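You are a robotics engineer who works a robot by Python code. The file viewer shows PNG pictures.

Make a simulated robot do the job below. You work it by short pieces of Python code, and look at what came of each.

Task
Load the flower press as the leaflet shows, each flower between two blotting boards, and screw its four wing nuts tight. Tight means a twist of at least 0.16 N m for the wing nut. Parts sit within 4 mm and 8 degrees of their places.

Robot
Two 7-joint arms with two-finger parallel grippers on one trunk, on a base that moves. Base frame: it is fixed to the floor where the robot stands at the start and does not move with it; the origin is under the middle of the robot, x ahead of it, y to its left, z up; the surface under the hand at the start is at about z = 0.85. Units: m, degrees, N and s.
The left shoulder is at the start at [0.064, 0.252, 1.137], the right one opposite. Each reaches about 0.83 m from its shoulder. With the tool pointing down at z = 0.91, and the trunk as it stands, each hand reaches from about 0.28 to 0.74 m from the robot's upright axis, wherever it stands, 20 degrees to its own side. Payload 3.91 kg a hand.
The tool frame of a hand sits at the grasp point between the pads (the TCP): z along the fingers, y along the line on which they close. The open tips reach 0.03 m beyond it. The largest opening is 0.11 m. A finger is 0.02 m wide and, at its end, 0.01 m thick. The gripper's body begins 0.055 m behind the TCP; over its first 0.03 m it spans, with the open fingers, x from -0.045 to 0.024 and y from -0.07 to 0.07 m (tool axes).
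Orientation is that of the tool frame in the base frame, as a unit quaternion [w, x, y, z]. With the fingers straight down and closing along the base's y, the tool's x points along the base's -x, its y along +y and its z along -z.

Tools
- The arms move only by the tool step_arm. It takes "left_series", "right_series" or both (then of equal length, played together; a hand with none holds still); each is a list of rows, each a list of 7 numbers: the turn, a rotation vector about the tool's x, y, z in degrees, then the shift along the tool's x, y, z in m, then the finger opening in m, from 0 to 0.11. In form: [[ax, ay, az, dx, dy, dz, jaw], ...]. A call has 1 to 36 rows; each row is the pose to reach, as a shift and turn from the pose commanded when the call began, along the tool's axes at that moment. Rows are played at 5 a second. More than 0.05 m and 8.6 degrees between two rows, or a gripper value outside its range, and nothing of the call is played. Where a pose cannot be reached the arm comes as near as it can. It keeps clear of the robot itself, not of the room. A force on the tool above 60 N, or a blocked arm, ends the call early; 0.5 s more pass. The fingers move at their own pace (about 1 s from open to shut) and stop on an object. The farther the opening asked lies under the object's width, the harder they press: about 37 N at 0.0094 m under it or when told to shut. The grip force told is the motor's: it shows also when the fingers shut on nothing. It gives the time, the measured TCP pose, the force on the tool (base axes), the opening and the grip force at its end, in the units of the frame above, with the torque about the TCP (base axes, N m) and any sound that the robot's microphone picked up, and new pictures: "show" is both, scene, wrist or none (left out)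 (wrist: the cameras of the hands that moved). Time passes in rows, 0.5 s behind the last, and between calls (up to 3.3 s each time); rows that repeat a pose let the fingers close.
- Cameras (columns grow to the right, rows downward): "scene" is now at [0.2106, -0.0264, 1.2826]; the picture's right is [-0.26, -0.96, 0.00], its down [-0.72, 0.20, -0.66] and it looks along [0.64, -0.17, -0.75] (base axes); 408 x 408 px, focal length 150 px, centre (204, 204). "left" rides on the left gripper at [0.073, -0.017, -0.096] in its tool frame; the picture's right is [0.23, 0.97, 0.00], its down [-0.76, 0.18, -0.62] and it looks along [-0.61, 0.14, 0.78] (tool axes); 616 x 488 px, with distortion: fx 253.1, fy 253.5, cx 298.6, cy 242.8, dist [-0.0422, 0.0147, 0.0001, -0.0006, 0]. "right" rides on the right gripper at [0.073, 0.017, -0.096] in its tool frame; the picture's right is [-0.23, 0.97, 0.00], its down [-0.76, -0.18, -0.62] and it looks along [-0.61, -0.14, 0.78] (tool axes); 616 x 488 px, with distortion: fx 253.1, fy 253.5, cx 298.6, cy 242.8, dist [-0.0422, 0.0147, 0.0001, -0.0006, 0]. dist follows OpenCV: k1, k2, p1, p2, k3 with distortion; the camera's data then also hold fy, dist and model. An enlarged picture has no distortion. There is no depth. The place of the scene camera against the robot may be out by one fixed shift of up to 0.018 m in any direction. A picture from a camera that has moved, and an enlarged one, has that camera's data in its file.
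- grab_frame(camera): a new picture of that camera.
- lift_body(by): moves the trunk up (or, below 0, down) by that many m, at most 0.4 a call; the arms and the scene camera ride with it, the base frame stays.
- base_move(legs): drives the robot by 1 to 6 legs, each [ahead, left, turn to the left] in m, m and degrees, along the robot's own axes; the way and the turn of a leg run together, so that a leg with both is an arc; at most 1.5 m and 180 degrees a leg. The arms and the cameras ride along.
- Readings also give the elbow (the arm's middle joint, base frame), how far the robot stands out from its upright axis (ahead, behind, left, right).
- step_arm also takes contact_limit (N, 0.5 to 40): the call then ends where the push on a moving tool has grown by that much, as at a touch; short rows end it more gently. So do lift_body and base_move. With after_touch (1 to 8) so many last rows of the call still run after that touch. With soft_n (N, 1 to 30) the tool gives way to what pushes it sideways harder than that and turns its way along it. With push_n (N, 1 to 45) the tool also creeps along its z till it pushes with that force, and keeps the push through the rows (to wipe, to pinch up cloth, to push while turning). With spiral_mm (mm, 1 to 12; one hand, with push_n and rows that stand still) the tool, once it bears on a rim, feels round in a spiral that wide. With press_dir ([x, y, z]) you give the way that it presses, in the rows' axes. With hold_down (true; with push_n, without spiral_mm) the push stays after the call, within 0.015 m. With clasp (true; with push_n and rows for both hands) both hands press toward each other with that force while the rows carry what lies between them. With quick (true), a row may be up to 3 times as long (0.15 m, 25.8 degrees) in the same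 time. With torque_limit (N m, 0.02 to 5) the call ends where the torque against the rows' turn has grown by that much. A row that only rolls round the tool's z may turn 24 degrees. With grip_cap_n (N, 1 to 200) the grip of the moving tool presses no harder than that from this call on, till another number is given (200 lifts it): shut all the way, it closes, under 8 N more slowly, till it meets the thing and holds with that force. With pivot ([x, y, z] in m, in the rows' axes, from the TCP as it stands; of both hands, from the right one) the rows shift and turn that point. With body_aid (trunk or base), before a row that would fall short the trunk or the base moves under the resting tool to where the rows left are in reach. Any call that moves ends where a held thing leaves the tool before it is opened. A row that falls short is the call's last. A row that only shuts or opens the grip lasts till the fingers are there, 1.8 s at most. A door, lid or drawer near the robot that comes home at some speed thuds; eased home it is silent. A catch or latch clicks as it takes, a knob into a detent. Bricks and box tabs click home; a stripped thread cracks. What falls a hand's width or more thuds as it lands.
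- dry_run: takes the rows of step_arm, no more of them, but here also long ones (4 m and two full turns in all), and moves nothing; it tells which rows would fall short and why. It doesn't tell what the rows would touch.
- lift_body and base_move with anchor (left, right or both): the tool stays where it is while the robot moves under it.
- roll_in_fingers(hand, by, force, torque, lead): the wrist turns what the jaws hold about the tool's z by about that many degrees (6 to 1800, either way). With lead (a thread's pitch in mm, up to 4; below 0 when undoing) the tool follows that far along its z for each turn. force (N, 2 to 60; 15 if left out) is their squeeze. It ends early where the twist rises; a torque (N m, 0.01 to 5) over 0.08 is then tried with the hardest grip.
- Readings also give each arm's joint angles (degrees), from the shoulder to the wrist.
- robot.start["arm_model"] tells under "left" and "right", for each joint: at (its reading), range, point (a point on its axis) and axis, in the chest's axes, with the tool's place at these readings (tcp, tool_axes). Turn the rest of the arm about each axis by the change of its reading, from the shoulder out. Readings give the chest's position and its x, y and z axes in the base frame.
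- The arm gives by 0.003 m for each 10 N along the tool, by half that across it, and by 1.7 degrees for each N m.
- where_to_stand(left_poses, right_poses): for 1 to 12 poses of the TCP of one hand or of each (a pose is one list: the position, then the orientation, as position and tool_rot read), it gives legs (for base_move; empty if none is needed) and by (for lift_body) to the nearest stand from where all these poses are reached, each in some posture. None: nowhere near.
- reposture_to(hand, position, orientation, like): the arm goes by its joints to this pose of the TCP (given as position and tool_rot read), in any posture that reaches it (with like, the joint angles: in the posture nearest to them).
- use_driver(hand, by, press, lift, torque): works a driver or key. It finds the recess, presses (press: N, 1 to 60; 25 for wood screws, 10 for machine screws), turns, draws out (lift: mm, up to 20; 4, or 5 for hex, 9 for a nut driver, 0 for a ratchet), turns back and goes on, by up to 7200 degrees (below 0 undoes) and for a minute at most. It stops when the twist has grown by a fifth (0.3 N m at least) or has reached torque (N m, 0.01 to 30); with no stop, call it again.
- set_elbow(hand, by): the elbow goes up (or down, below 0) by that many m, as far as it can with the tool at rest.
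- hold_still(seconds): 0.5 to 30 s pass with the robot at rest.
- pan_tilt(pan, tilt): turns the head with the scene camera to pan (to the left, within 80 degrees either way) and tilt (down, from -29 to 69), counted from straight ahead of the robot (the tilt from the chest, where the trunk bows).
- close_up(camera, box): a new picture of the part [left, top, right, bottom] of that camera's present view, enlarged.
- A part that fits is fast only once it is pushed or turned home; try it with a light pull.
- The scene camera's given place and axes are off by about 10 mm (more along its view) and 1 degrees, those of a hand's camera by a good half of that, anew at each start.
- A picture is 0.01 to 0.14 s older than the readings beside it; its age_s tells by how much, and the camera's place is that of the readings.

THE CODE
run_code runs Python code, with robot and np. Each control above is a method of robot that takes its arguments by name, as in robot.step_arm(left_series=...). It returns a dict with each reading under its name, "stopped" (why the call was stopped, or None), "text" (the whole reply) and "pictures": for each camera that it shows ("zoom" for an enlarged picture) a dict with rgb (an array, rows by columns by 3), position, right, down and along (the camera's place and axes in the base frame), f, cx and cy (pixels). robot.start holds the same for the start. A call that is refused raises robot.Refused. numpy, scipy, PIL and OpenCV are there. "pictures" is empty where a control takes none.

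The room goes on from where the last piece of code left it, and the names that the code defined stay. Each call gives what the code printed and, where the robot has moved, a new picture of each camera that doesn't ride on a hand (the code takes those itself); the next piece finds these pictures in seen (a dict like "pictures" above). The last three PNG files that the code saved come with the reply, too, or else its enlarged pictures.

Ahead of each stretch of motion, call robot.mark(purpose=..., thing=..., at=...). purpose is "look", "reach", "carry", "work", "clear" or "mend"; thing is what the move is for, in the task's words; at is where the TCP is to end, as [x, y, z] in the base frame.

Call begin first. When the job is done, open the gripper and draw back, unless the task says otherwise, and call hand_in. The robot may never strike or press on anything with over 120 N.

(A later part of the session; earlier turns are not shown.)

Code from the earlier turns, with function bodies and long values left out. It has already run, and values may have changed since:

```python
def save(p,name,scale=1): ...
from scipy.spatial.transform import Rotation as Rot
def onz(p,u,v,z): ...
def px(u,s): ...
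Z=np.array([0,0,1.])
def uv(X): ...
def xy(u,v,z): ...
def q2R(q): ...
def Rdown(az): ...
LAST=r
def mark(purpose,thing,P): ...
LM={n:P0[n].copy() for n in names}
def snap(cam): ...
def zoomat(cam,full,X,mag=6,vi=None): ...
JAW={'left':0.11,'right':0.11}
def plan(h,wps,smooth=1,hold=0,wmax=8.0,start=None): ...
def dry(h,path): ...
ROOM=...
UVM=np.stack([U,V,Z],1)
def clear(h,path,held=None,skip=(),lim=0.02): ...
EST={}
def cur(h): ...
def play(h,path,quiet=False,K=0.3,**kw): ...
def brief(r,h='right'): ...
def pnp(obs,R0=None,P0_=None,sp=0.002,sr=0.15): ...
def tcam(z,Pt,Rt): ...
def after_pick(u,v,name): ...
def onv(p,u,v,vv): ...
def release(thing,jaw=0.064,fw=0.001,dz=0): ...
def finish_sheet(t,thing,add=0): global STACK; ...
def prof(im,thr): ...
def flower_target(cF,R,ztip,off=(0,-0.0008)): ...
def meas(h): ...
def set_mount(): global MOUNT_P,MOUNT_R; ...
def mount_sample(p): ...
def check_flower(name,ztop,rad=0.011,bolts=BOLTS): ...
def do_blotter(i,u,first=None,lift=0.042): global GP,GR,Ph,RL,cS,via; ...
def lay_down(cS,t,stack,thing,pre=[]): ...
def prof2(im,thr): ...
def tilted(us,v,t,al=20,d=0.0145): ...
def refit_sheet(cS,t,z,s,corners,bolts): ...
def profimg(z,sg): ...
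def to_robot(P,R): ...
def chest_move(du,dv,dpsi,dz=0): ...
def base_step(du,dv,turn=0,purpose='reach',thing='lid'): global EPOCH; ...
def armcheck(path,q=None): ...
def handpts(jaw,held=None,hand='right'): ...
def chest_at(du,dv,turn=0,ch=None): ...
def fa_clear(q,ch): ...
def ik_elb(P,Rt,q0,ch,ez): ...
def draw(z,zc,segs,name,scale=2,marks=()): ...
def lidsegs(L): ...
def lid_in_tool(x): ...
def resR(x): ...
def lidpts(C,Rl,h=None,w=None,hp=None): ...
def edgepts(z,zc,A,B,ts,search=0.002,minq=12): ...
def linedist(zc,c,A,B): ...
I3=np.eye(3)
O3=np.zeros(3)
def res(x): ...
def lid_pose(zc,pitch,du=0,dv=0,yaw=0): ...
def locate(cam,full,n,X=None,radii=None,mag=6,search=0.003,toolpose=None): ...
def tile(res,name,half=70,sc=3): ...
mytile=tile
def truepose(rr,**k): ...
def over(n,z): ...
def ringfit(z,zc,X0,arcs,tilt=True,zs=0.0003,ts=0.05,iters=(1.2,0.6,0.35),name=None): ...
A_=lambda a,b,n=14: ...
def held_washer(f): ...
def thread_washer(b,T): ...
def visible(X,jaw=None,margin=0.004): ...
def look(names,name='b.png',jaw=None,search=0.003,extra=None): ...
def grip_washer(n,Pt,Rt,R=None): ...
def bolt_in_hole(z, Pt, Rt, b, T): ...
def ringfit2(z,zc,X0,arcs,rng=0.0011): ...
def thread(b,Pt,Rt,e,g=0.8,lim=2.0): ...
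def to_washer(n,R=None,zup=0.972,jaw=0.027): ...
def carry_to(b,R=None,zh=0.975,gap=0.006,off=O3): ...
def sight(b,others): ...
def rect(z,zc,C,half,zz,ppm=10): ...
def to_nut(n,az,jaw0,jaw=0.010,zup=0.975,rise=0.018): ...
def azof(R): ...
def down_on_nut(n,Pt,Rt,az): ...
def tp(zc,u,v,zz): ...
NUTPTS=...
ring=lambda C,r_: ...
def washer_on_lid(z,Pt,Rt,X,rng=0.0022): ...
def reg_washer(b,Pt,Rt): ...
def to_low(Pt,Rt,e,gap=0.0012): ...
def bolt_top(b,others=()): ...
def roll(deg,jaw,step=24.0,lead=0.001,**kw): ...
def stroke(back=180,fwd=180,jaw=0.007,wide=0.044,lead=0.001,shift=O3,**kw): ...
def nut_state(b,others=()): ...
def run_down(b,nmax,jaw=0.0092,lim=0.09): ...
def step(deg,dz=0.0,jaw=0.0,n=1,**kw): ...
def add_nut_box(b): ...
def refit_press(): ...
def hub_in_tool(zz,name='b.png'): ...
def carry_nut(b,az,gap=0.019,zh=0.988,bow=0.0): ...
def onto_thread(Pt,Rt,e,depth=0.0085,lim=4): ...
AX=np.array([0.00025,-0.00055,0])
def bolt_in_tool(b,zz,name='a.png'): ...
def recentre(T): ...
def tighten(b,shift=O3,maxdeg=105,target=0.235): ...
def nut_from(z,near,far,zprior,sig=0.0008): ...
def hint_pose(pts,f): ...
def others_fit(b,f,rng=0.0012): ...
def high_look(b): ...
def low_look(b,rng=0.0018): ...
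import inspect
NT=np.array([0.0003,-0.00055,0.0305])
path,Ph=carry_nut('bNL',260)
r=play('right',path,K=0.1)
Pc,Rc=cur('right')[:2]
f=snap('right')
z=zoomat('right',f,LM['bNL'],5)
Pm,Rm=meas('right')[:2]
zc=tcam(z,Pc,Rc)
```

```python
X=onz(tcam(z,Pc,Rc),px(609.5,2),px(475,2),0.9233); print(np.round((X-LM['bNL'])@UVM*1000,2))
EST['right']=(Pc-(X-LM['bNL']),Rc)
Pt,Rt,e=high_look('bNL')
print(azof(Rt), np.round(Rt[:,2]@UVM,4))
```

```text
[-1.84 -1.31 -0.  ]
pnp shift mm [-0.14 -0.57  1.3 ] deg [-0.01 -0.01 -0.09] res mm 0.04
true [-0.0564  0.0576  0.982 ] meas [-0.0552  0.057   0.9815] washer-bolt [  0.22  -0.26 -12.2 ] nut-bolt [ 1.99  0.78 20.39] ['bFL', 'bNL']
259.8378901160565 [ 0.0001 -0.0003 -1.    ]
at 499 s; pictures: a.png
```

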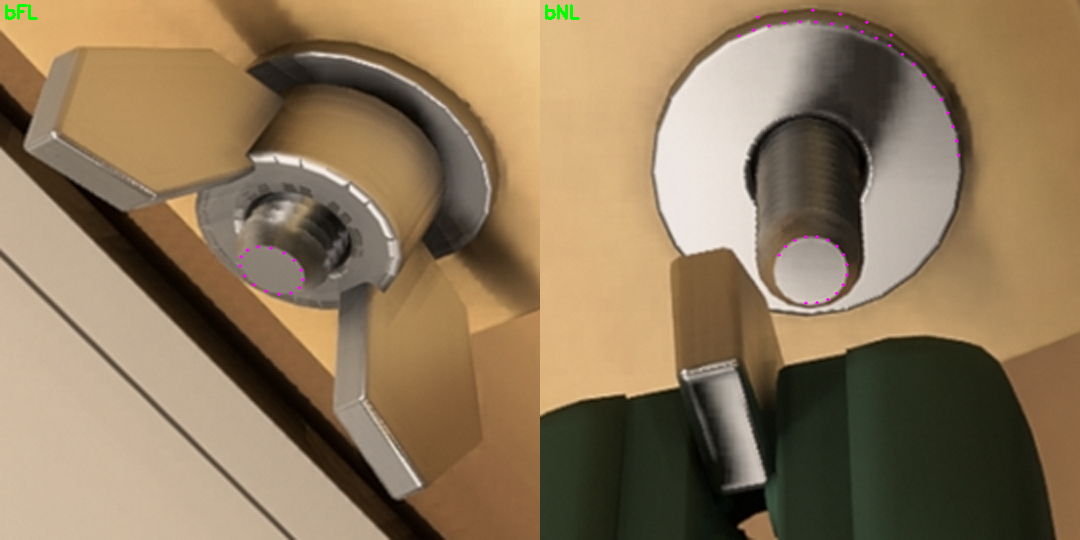

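```python
zc0=tcam(z,O3,I3)
for (a,b_) in [(555,657),(526,556),(520,460)]:
    print(np.round(onz(zc0,px(a,2),px(b_,2),0.02107)*1000,2))
r=to_low(Pt,Rt,e)
Pt,Rt,e=low_look('bNL')
```

```text
[ 9.74 -0.36 21.07]
[15.7  -0.53 21.07]
[20.84  0.36 21.07]
t 500.3 stop None right uvz [-0.0577  0.0566  0.9627] F [-0.1, -0.4, -0.5] M [-0.04, 0.01, -0.01] gap 0.0024 36.9 q [80, 12, -80, 91, 70, -96, 18] elb [-0.05 -0.26  1.13]
   err mm [ 0.7 -0.2 -0.1] deg [-0.14  0.   -0.56]
pnp shift mm [-0.13  0.43 -0.35] deg [-0.   -0.02  0.06] res mm 0.07
true [-0.0585  0.0572  0.9625] meas [-0.0577  0.0566  0.9627] nut-bolt [-0.08  0.31  0.85] ['bFL', 'WbNL']
at 500 s; pictures: scene, a.png
```

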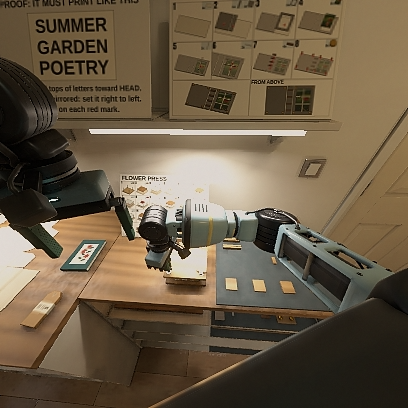

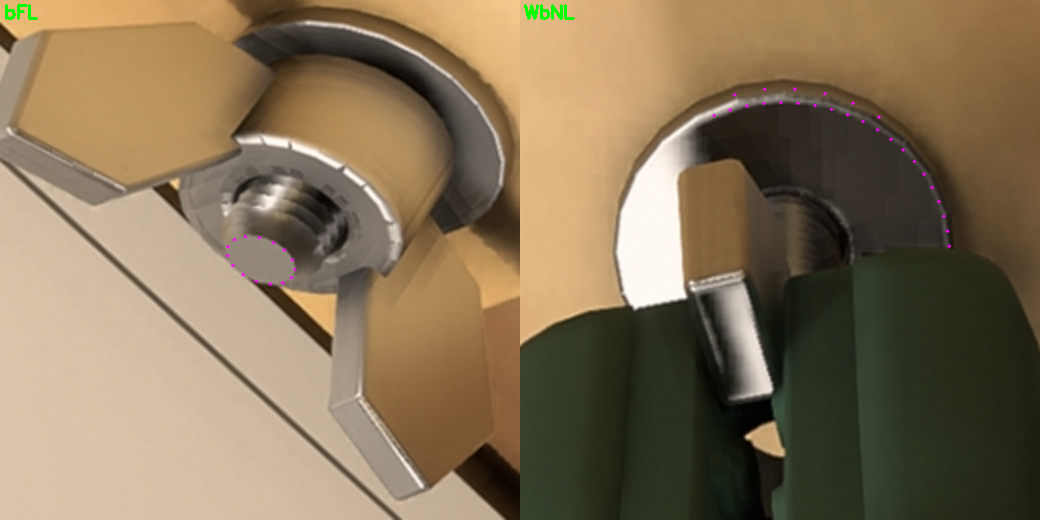

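```python
r=onto_thread(Pt,Rt,e*[1.0,1.15,1],depth=0.008,lim=3.5)
print(r['text'][:600])
f=snap('right'); z=zoomat('right',f,over('bNL',0.918),5); save(z,'a.png',1.5)
```

```text
t 502.2 stop None right uvz [-0.0579  0.0566  0.9557] F [0.0, -0.8, -0.5] M [-0.07, 0.02, 0.0] gap 0.0024 36.9 q [80, 12, -80, 91, 69, -95, 18] elb [-0.05 -0.26  1.13]
   err mm [ 0.5 -0.3  2.1] deg [-0.22  0.1  -0.62]
time: 502.2
left_position: [0.3747, 0.2186, 1.2287]
left_tool_rot: [0.001, -0.09, 0.996, 0.0]
left_contact_force: [0.7, 0.8, -0.1]
left_moment: [-0.01, 0.01, 0.01]
left_finger_gap: 0.1098
left_finger_force: 0.1
left_joint angles: [105.3, 25.4, -62.7, 111.8, -74.6, 115.2, -89.1]
left_elbow: [0.3015, 0.4829, 1.2858]
right_position: [0.4686, 0.1334, 0.9557]
right_tool_rot: [-0.002, -0.562, 0.827, -0.001]
right_contact_force: [0.0, -0.8, -0.5]
right_moment: [-0.07, 0.02, 0.0]
right_finger_gap: 0.0024
right_finger_force: 36.9
right_joint angles: [79.8, 12.4, -80.4, 90.7, 69.2, -95.0, 17.5]
right_el
at 502 s; pictures: scene, a.png
```

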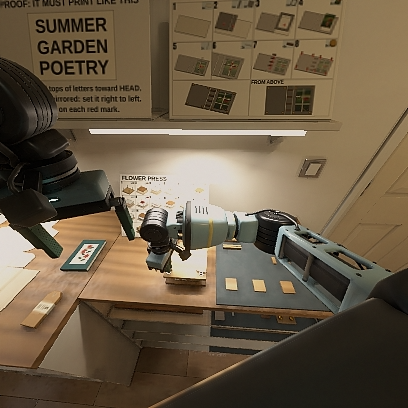

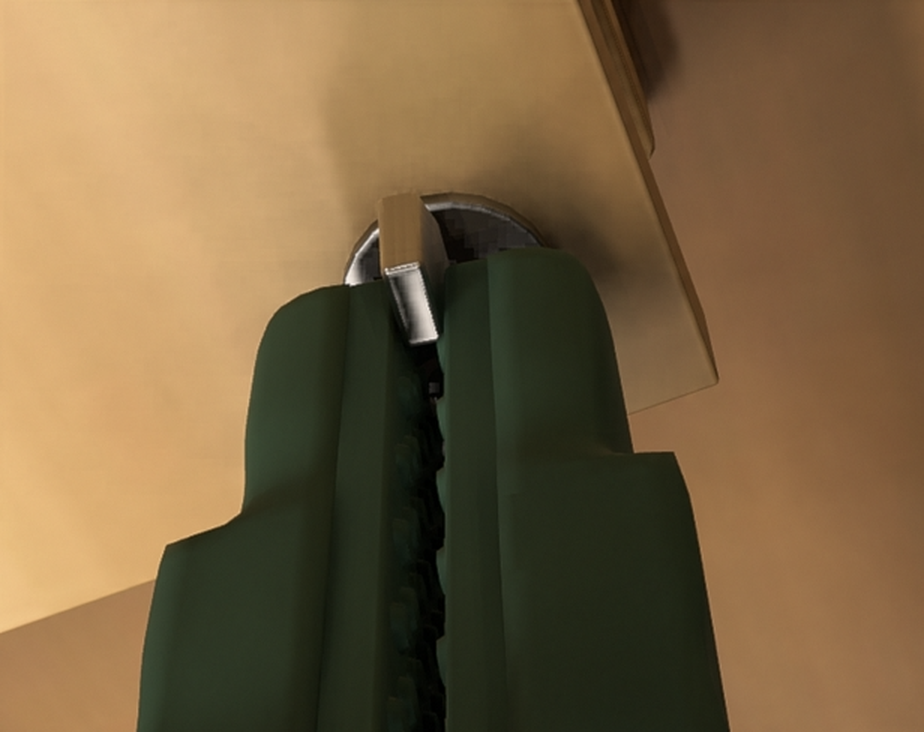

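```python
g=robot.grab_frame(camera='right')
print({k:v for k,v in g.items() if k not in('pictures','text')})
print(r['text'][600:])
```

```text
{'stopped': None, 'taken': ''}
bow: [0.4194, -0.1729, 1.1286]
right joints allow a turn about the tool's z of: [170.0, -190.0]
trunk travel left (down, up): [-0.498, 0.016]
robot x, y, heading: [0.0414, 0.0669, 10.1]
stands out: [0.491, 0.28, 0.442, 0.358]
chest position: [0.042, 0.0607, 1.2486]
chest axes: [[0.9657, 0.1738, -0.1929], [-0.1771, 0.9842, 0.0], [0.1899, 0.0342, 0.9812]]
head pan, tilt: [-18.0, 38.1]
at 502 s; pictures: none, as the robot has not moved
```

```python
g=robot.grab_frame(camera='right')['pictures']['right']
print(g['position'], {k:v for k,v in g.items() if k in('age_s',)})
Rr=q2R(LAST['right_tool_rot']); print(np.array(g['position'])-Rr@np.array([0.073,0.017,-0.096]), LAST['right_position'])
f=snap('right'); Pc,Rc=cur('right'); print(np.round(uv(Pc),4))
rr=others_fit('bNL',f,0.003); Pt2,Rt2=truepose(rr,sp=0.002); print(np.round(uv(Pt2),4)); mytile(rr,'a.png',130,2)
```

```text
[0.4261 0.0726 1.0501] {'age_s': 0.121}
[0.4686 0.1338 0.9538] [0.4686, 0.1334, 0.9557]
[-0.0584  0.0569  0.9536]
pnp shift mm [ 0.72 -0.19  0.73] deg [-0.   -0.01 -0.  ] res mm 0.01
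[-0.0577  0.0567  0.9543]
at 502 s; pictures: a.png
```

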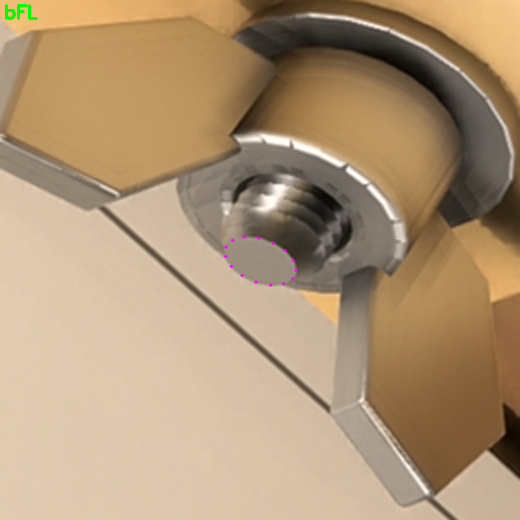

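```python
mark('work','wing nut',cur('right')[0])
P0,R0=cur('right')
pth=[(P0,R0@Rot.from_rotvec([0,0,np.radians(a)]).as_matrix(),0.044) for a in np.arange(-40,161,10)]
print(clear('right',pth,None,lim=0.04) if False else '')
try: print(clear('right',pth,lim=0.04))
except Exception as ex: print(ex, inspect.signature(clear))
```

```text
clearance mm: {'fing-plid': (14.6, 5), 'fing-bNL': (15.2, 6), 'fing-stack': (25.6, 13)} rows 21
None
at 502 s; pictures: none, as the robot has not moved
```

```python
r=roll(140,0.0,lead=0.0,torque_limit=0.12)
f=snap('right'); Pc,Rc=cur('right'); z=zoomat('right',f,over('bNL',0.918),5); save(z,'a.png',1.5)
print(np.round(uv(Pc),4),azof(Rc),np.round(uv(meas('right')[0]),4),azof(meas('right')[1]))
```

```text
t 504.1 stop None right uvz [-0.0579  0.0571  0.953 ] F [1.1, -0.2, 0.4] M [0.03, -0.02, 0.04] gap 0.0024 37.0 q [66, 8, -63, 91, 54, -108, 150] elb [-0.08 -0.24  1.07]
[-0.0584  0.0569  0.9536] 119.89765207248195 [-0.0579  0.0571  0.953 ] 119.36550081511527
at 504 s; pictures: scene, a.png
```

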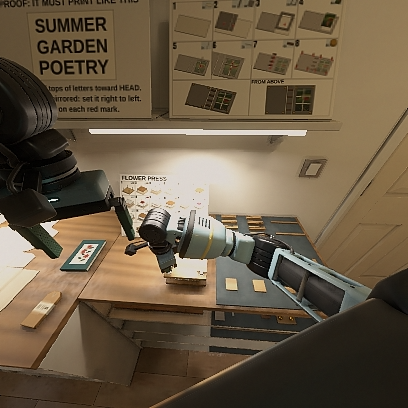

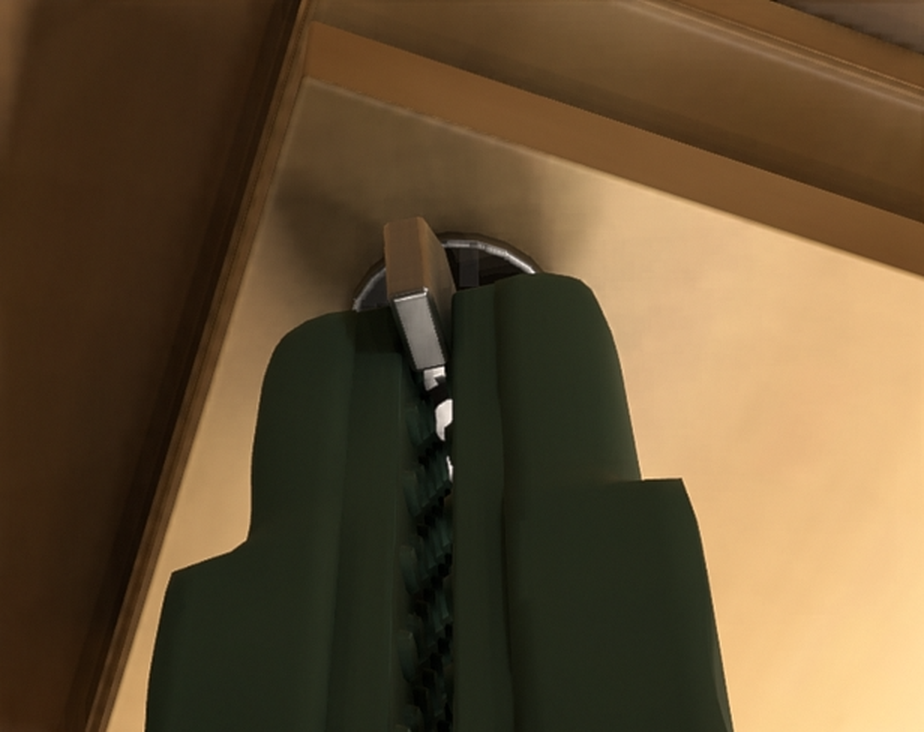

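```python
r=stroke(fwd=0,jaw=0.005,shift=np.array([0,0,0.0053]))
T,hb=bolt_in_tool('bNL',meas('right')[0][2]-0.9233)
```

```text
t 507.5 stop None right uvz [-0.0575  0.0559  0.9481] F [0.5, -0.3, 0.9] M [0.01, -0.04, 0.0] gap 0.0118 27.2 q [84, 13, -86, 91, 73, -90, -21] elb [-0.04 -0.25  1.15]
bolt in tool [ 0.15 -0.1  24.8 ] hub below 1.9
at 508 s; pictures: scene, a.png
```

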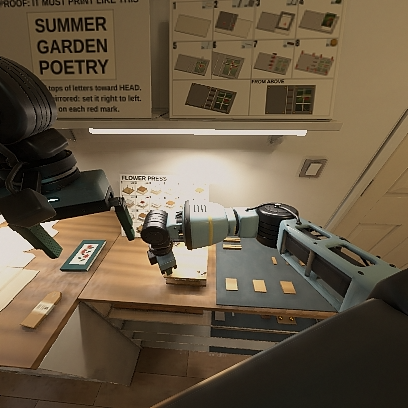

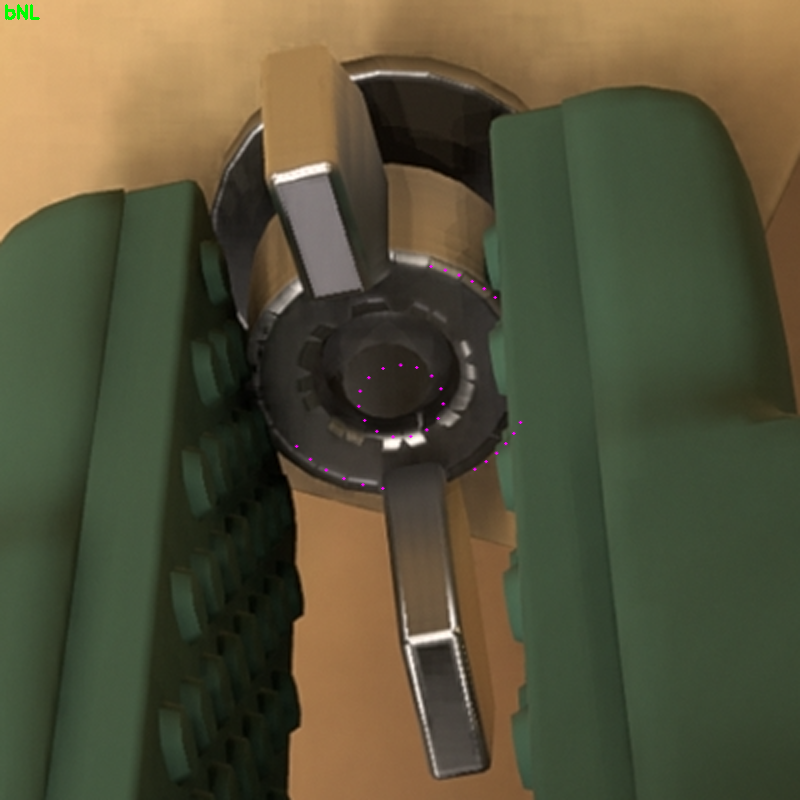

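```python
r=roll(180,0.005)
for i in range(2):
    r=stroke(jaw=0.005)
    if r['stopped'] or np.linalg.norm(r['right_contact_force'])>8: break
T,hb=bolt_in_tool('bNL',meas('right')[0][2]-0.9233)
```

```text
t 509.6 stop None right uvz [-0.0572  0.0548  0.9483] F [0.2, -2.3, -0.3] M [-0.08, 0.04, 0.01] gap 0.0119 22.6 q [68, 9, -66, 90, 56, -105, 151] elb [-0.07 -0.25  1.07]
t 514.7 stop None right uvz [-0.0571  0.0558  0.9481] F [1.6, -1.2, 0.3] M [0.02, 0.01, 0.04] gap 0.0119 22.0 q [68, 9, -66, 91, 56, -105, 152] elb [-0.08 -0.25  1.08]
t 520.2 stop None right uvz [-0.0571  0.0561  0.9479] F [-0.8, 0.7, -0.1] M [0.0, 0.0, 0.03] gap 0.0115 20.1 q [69, 10, -68, 90, 58, -104, 152] elb [-0.07 -0.25  1.08]
bolt in tool [ 0.25 -0.65 24.6 ] hub below 2.1
at 520 s; pictures: scene, a.png
```

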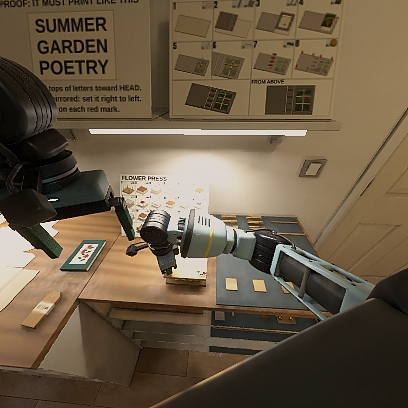

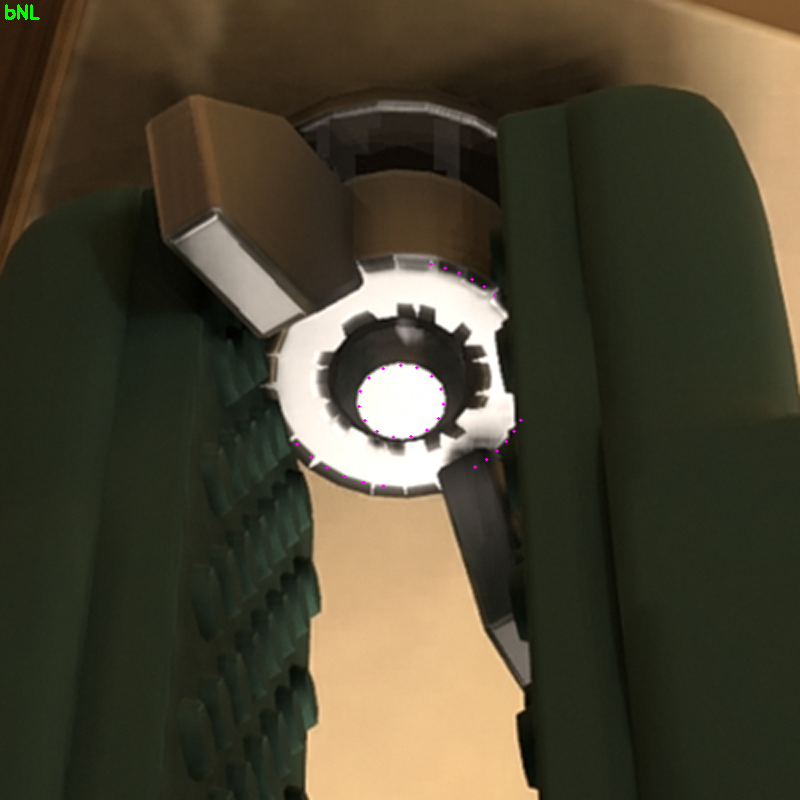

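```python
for i in range(3):
    r=stroke(jaw=0.005,shift=np.array([0,0,0.0003]))
    if r['stopped'] or np.linalg.norm(r['right_contact_force'])>8 or r['right_moment'][2]>0.09: break
T,hb=bolt_in_tool('bNL',meas('right')[0][2]-0.9233); print(np.round(uv(cur('right')[0]),4))
```

```text
t 525.5 stop None right uvz [-0.0572  0.0571  0.9466] F [0.1, 1.3, 2.1] M [-0.04, 0.01, 0.02] gap 0.0114 24.1 q [69, 10, -68, 91, 58, -104, 152] elb [-0.08 -0.25  1.08]
t 530.8 stop None right uvz [-0.0566  0.0582  0.9462] F [2.1, -0.1, -1.0] M [-0.01, 0.0, 0.03] gap 0.0114 24.9 q [70, 10, -69, 90, 58, -103, 152] elb [-0.07 -0.25  1.08]
t 536.1 stop None right uvz [-0.0573  0.056   0.9448] F [2.9, -0.3, -1.0] M [0.01, -0.03, 0.03] gap 0.0114 24.4 q [70, 10, -69, 90, 58, -103, 152] elb [-0.07 -0.25  1.08]
bolt in tool [ 0.8  -0.55 21.5 ] hub below 3.2
[-0.0584  0.0569  0.9444]
at 536 s; pictures: scene, a.png
```

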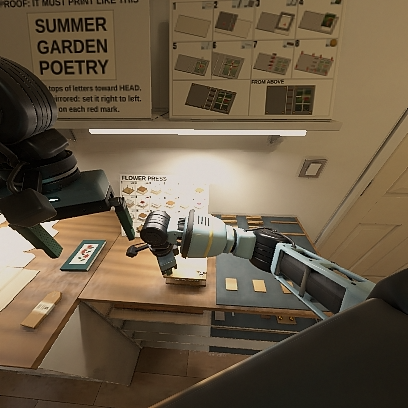

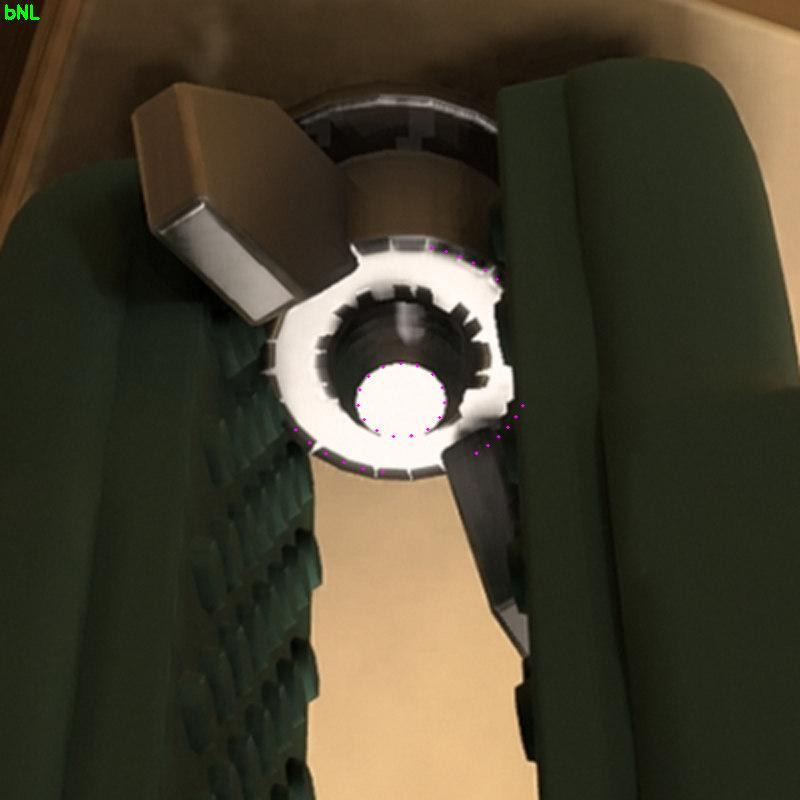

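```python
r=stroke(fwd=0,jaw=0.005)
r=roll(180,0.005,step=20,torque_limit=0.1)
T,hb=bolt_in_tool('bNL',meas('right')[0][2]-0.9233); print(np.round(uv(cur('right')[0]),4),azof(meas('right')[1]))
```

```text
t 539.5 stop None right uvz [-0.0571  0.0558  0.9451] F [0.0, 0.3, 0.0] M [-0.01, 0.04, 0.05] gap 0.0114 24.4 q [85, 13, -88, 90, 74, -88, -21] elb [-0.04 -0.25  1.15]
t 541.8 stop None right uvz [-0.0574  0.0564  0.9446] F [0.0, 1.9, -0.5] M [0.04, 0.03, 0.03] gap 0.0114 24.8 q [69, 10, -68, 90, 58, -103, 152] elb [-0.07 -0.25  1.08]
bolt in tool [ 0.2  -0.55 21.3 ] hub below 3.75
[-0.0584  0.0569  0.9439] 119.68507610611087
at 542 s; pictures: scene, a.png
```

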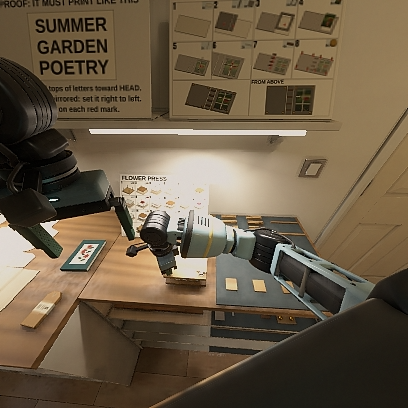

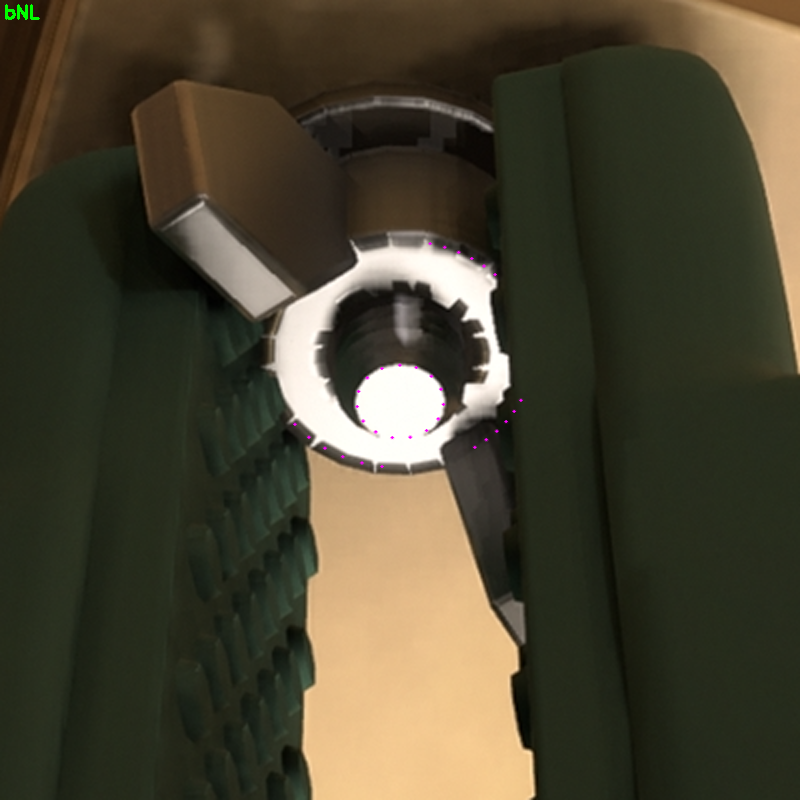

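```python
r=tighten('bNL')
T,hb=bolt_in_tool('bNL',meas('right')[0][2]-0.9233); print(np.round(uv(cur('right')[0]),4),azof(meas('right')[1]))
```

```text
t 545.2 stop None right uvz [-0.0576  0.056   0.9449] F [0.1, -0.3, 0.3] M [0.0, 0.0, 0.01] gap 0.0111 36.6 q [85, 13, -88, 90, 74, -88, -21] elb [-0.04 -0.25  1.15]
t 548.7 stop stopped in row 15 (right hand): the torque grew by the amount asked; the commanded pose is now the measured one right uvz [-0.0575  0.0561  0.9448] F [0.5, 0.8, 0.4] M [-0.01, 0.02, -0.07] gap 0.0111 37.3 q [82, 13, -85, 90, 72, -91, 19] elb [-0.04 -0.26  1.14]
    ['stopped in row 15 (right hand): the torque grew by the amount asked; the commanded pose is now the measured one']
az 258.7
t 549.2 az 256.2 F [0.3, -2.5, 1.1] M [-0.03, 0.01, 0.12] gap 0.0111 36.9 None []
t 549.7 az 253.4 F [0.7, -0.4, 2.7] M [-0.03, -0.01, 0.16] gap 0.0111 37.0 None []
t 550.2 az 250.4 F [1.6, -0.8, 2.7] M [0.0, -0.02, 0.2] gap 0.0111 37.3 None []
t 550.7 az 248.5 F [2.1, -0.3, 2.7] M [0.0, -0.04, 0.2] gap 0.0111 37.0 None []
t 551.2 az 246.4 F [0.2, -0.4, 1.7] M [0.02, -0.02, 0.25] gap 0.0111 36.6 None []
bolt in tool [ 0.85 -0.6  21.4 ] hub below 3.35
[-0.0575  0.0561  0.9436] 246.41939097066899
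at 551 s; pictures: scene, a.png
```

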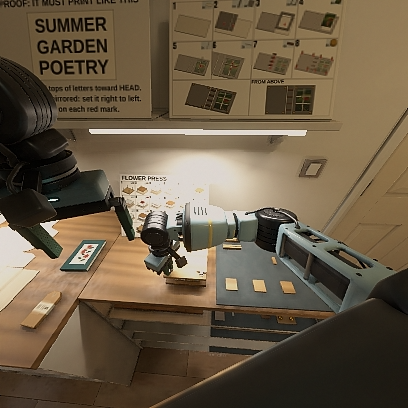

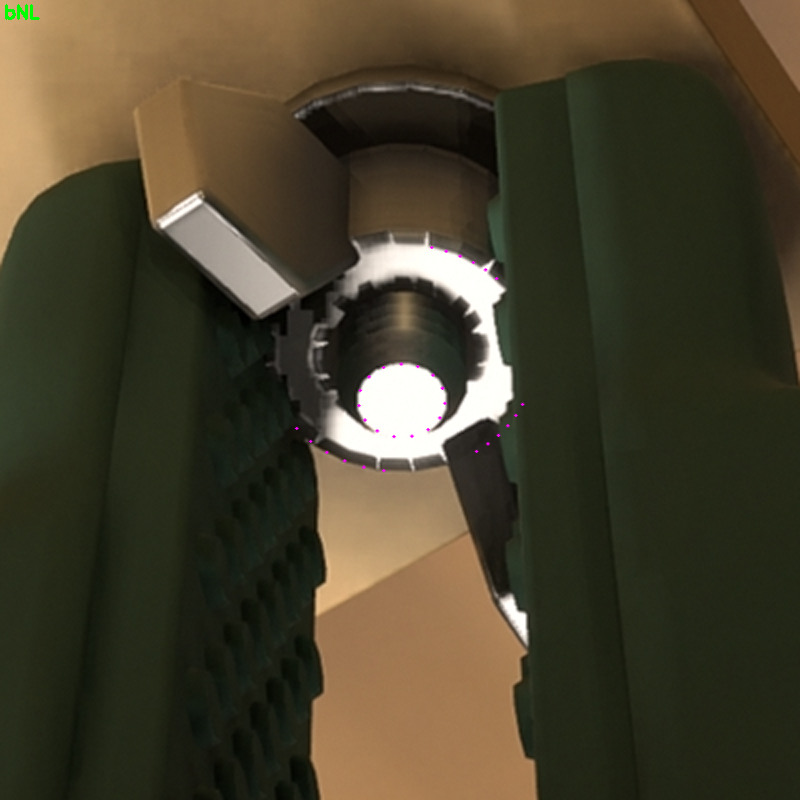

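```python
r=step(4)
f=snap('right'); z=zoomat('right',f,LM['bFL'],3); save(z,'a.png',1.5)
```

```text
t 551.6 az 242.6 F [2.5, 0.7, 2.5] M [-0.03, -0.14, 0.3] gap 0.0112 37.2 None []
at 552 s; pictures: scene, a.png
```

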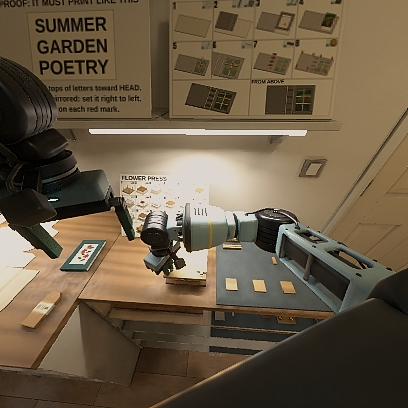

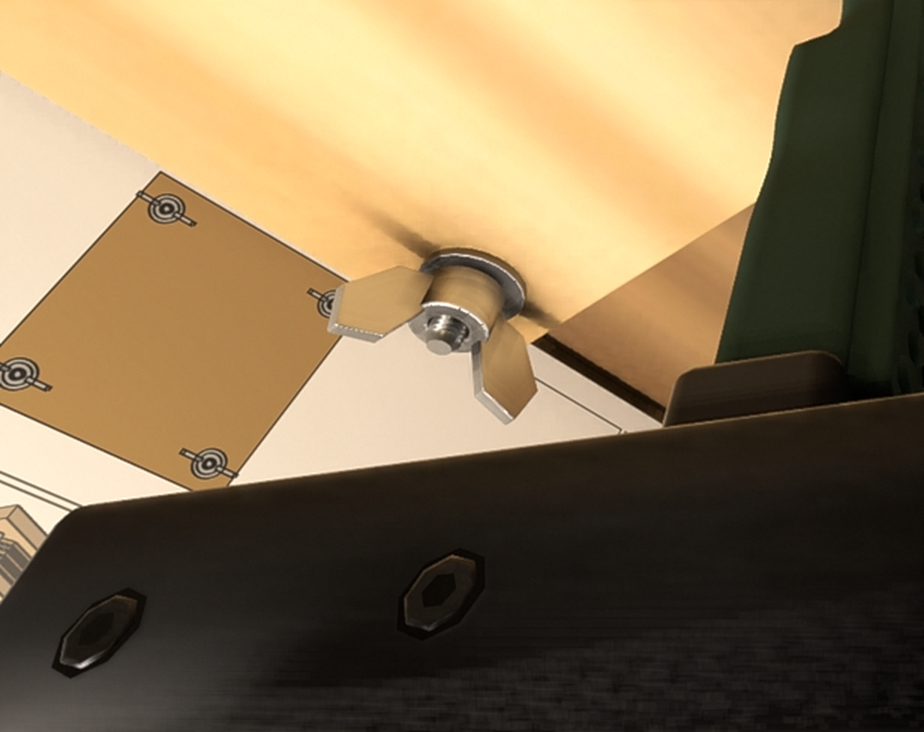

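```python
Rc=Rdown(azof(meas('right')[1])); Pc=over('bNL',0.9435)-Rc@AX
EST['right']=(Pc,Rc)
Pend=xy(-0.10,-0.13,1.07)
p1=[(Pc+0.001*Z,Rc,0.02)]
p2=plan('right',[(Pc+0.035*Z,Rc,0.024,0.08),(xy(-0.066,0.02,1.02),Rc,0.04,0.16),(Pend,Rdown(250),0.08,0.18)],start=(Pc+0.001*Z,Rc))
path=p1+p2
for p in path: print(np.round(uv(p[0]),4), round(azof(p[1]),1), round(p[2],3))
print(clear('right',path[1:],lim=0.04)); print(dry('right',path))
```

```text
[-0.0583  0.0569  0.9445] 242.6 0.02
[-0.0583  0.0569  0.9482] 242.6 0.0
[-0.0583  0.0569  0.9594] 242.6 0.011
[-0.059   0.0534  0.9755] 242.6 0.021
[-0.0615  0.0415  0.9948] 242.6 0.03
[-0.0659  0.0209  1.0138] 242.9 0.039
[-0.072  -0.0063  1.0281] 243.9 0.047
[-0.0789 -0.0368  1.0389] 245.4 0.055
[-0.0859 -0.0679  1.0493] 246.9 0.063
[-0.093  -0.0989  1.0596] 248.5 0.072
[-0.0982 -0.1222  1.0674] 249.6 0.08
[-0.1  -0.13  1.07] 250.0 0.08
clearance mm: {'fing-bNL': (0.0, 0), 'fing-plid': (6.9, 0), 'fing-stack': (17.9, 0), 'wrist-otherhand': (20.4, 3)} rows 11
None
every row is in reach
at 552 s; pictures: scene
```

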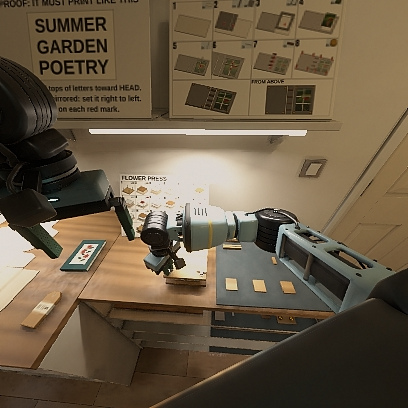

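```python
JAW['right']=0.024
p1=[(Pc+0.001*Z,Rc,0.024)]
p2=plan('right',[(Pc+0.03*Z,Rc,0.026,0.08),(xy(-0.064,0.02,1.005),Rc,0.04,0.16),(Pend,Rdown(250),0.08,0.18)],start=(Pc+0.001*Z,Rc))
JAW['right']=0.0
path=p1+p2
for p in path: print(np.round(uv(p[0]),4), round(p[2],3))
print(clear('right',path[1:],lim=0.04))
mark('clear','wing nut',Pend)
r=play('right',path)
f=snap('right'); save(f,'a.png',2)
s=snap('scene'); save(zoomat('scene',s,xy(0,0,0.91),6),'b.png',2)
```

```text
[-0.0583  0.0569  0.9445] 0.024
[-0.0583  0.0569  0.9485] 0.024
[-0.0584  0.0558  0.9607] 0.025
[-0.0597  0.0475  0.9783] 0.028
[-0.0634  0.027   0.9968] 0.037
[-0.0694 -0.0018  1.0136] 0.046
[-0.0768 -0.0334  1.0281] 0.054
[-0.0845 -0.0656  1.0421] 0.063
[-0.0923 -0.0978  1.056 ] 0.071
[-0.0981 -0.1219  1.0665] 0.08
[-0.1  -0.13  1.07] 0.08
clearance mm: {'fing-bNL': (5.4, 0), 'fing-plid': (7.0, 0), 'fing-stack': (18.0, 0), 'wrist-otherhand': (22.8, 3)} rows 10
None
t 554.4 stop None right uvz [-0.1004 -0.1309  1.0706] F [0.5, 0.2, -0.4] M [0.0, 0.01, -0.03] gap 0.0801 0.1 q [90, 44, -75, 132, 89, -101, 38] elb [-0.03 -0.43  1.2 ]
   err mm [-0.4 -0.9  0.6] deg [-0.04 -0.48 -0.71]
at 554 s; pictures: scene, a.png, b.png
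```

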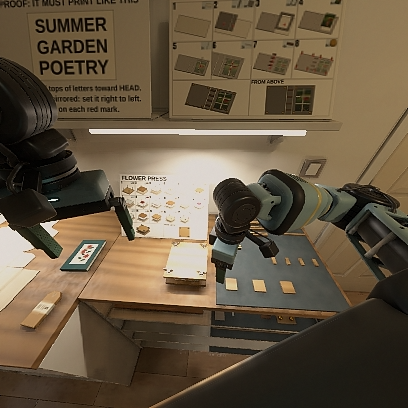

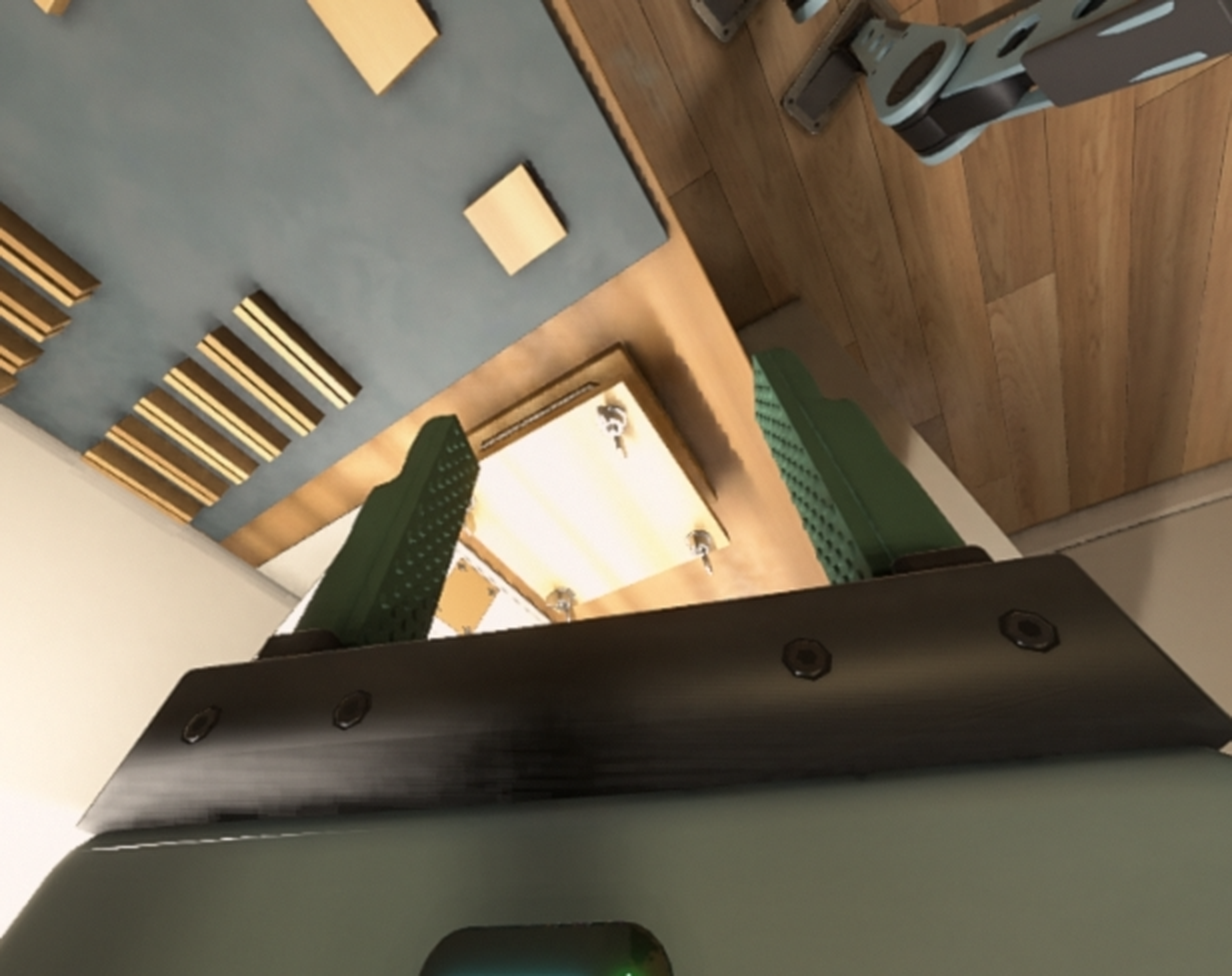

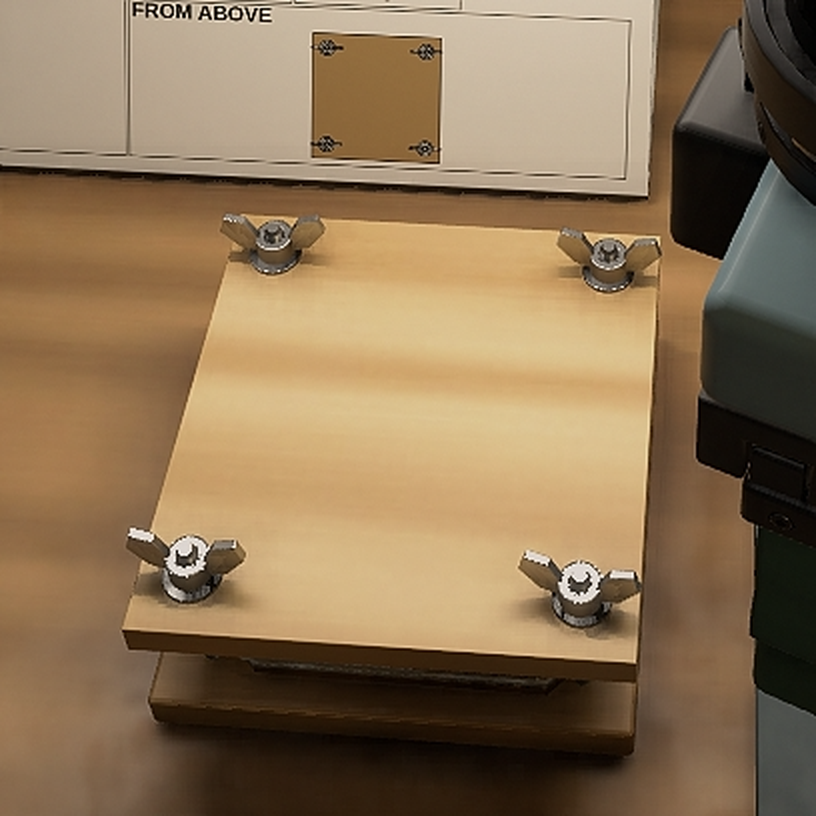

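```python
s=snap('scene')
save(robot.close_up(camera='scene',box=[115,168,215,243])['pictures']['zoom'],'a.png',3)
save(robot.close_up(camera='scene',box=[205,200,345,340])['pictures']['zoom'],'b.png',2)
f=snap('right'); save(zoomat('right',f,xy(0,-0.02,0.90),4),'c.png',2)
```

```text
at 554 s; pictures: a.png, b.png, c.png
```

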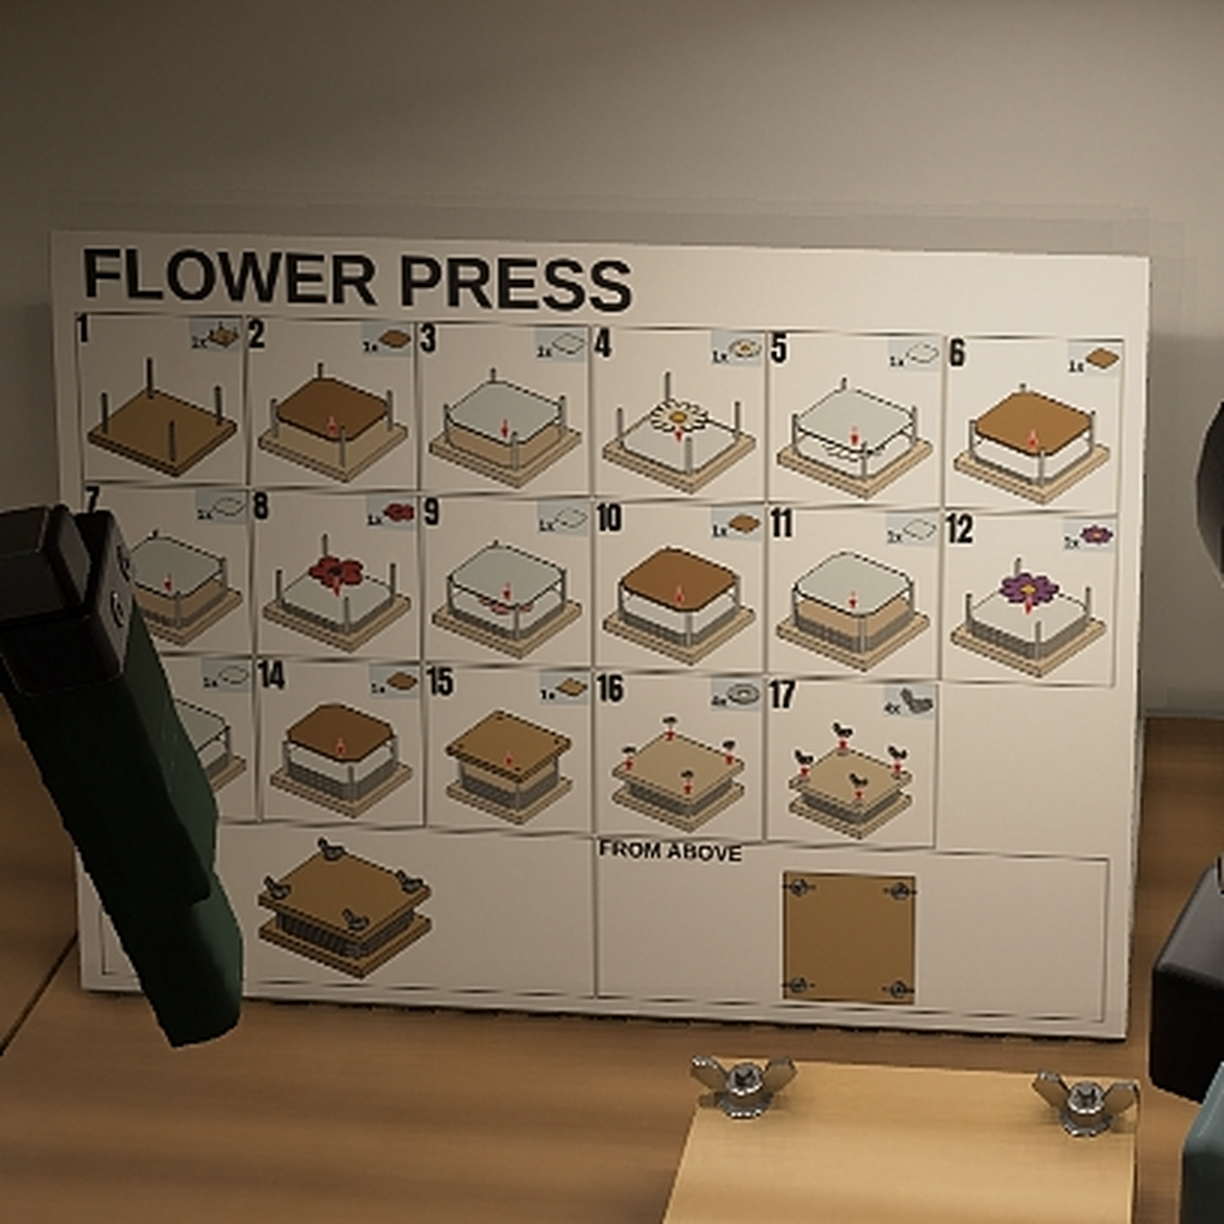

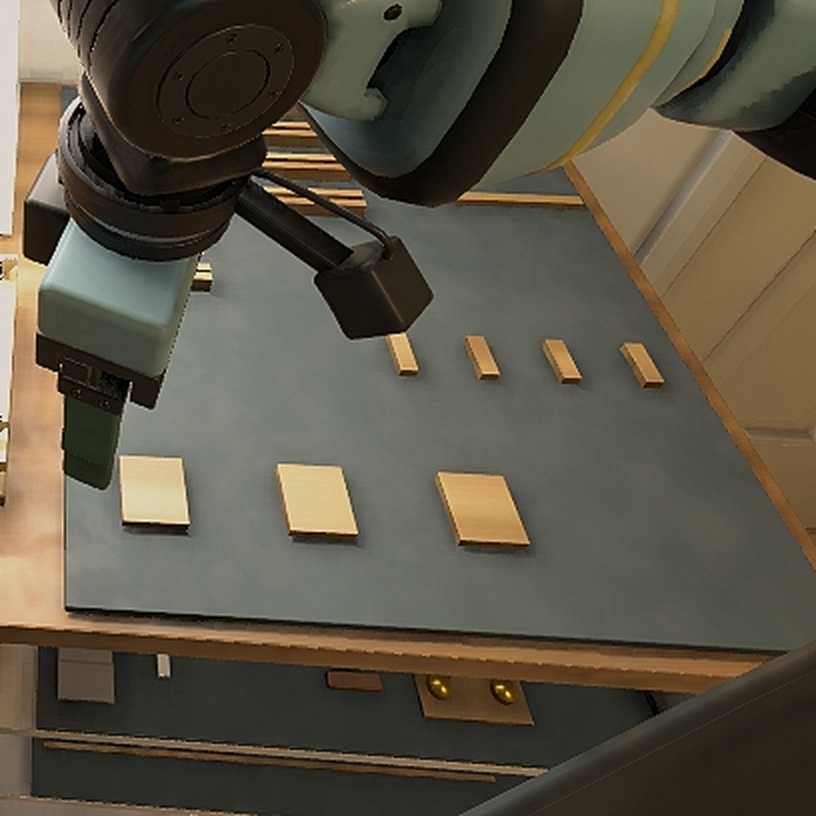

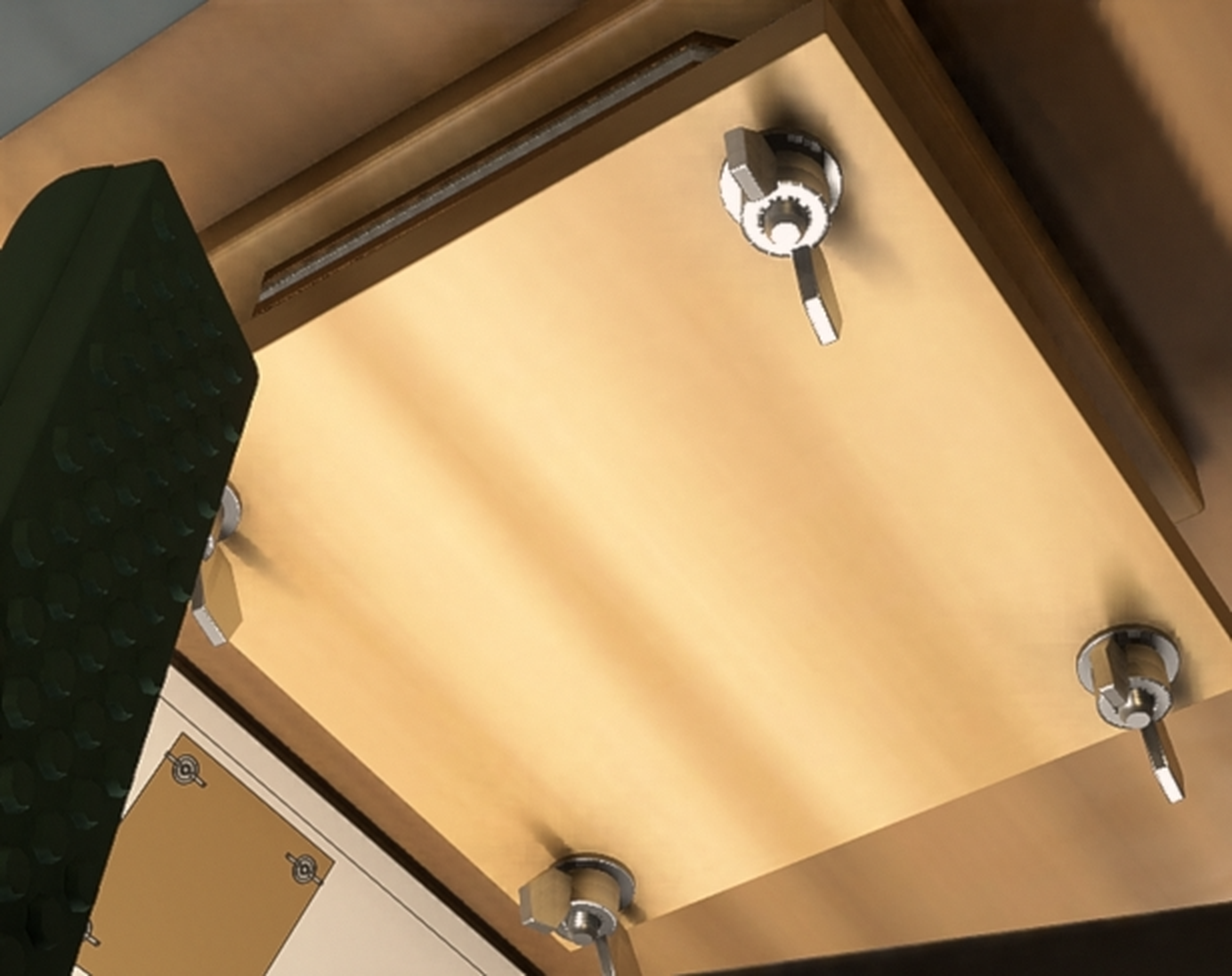

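Request:
hand_in()

```text
Handed in.
```

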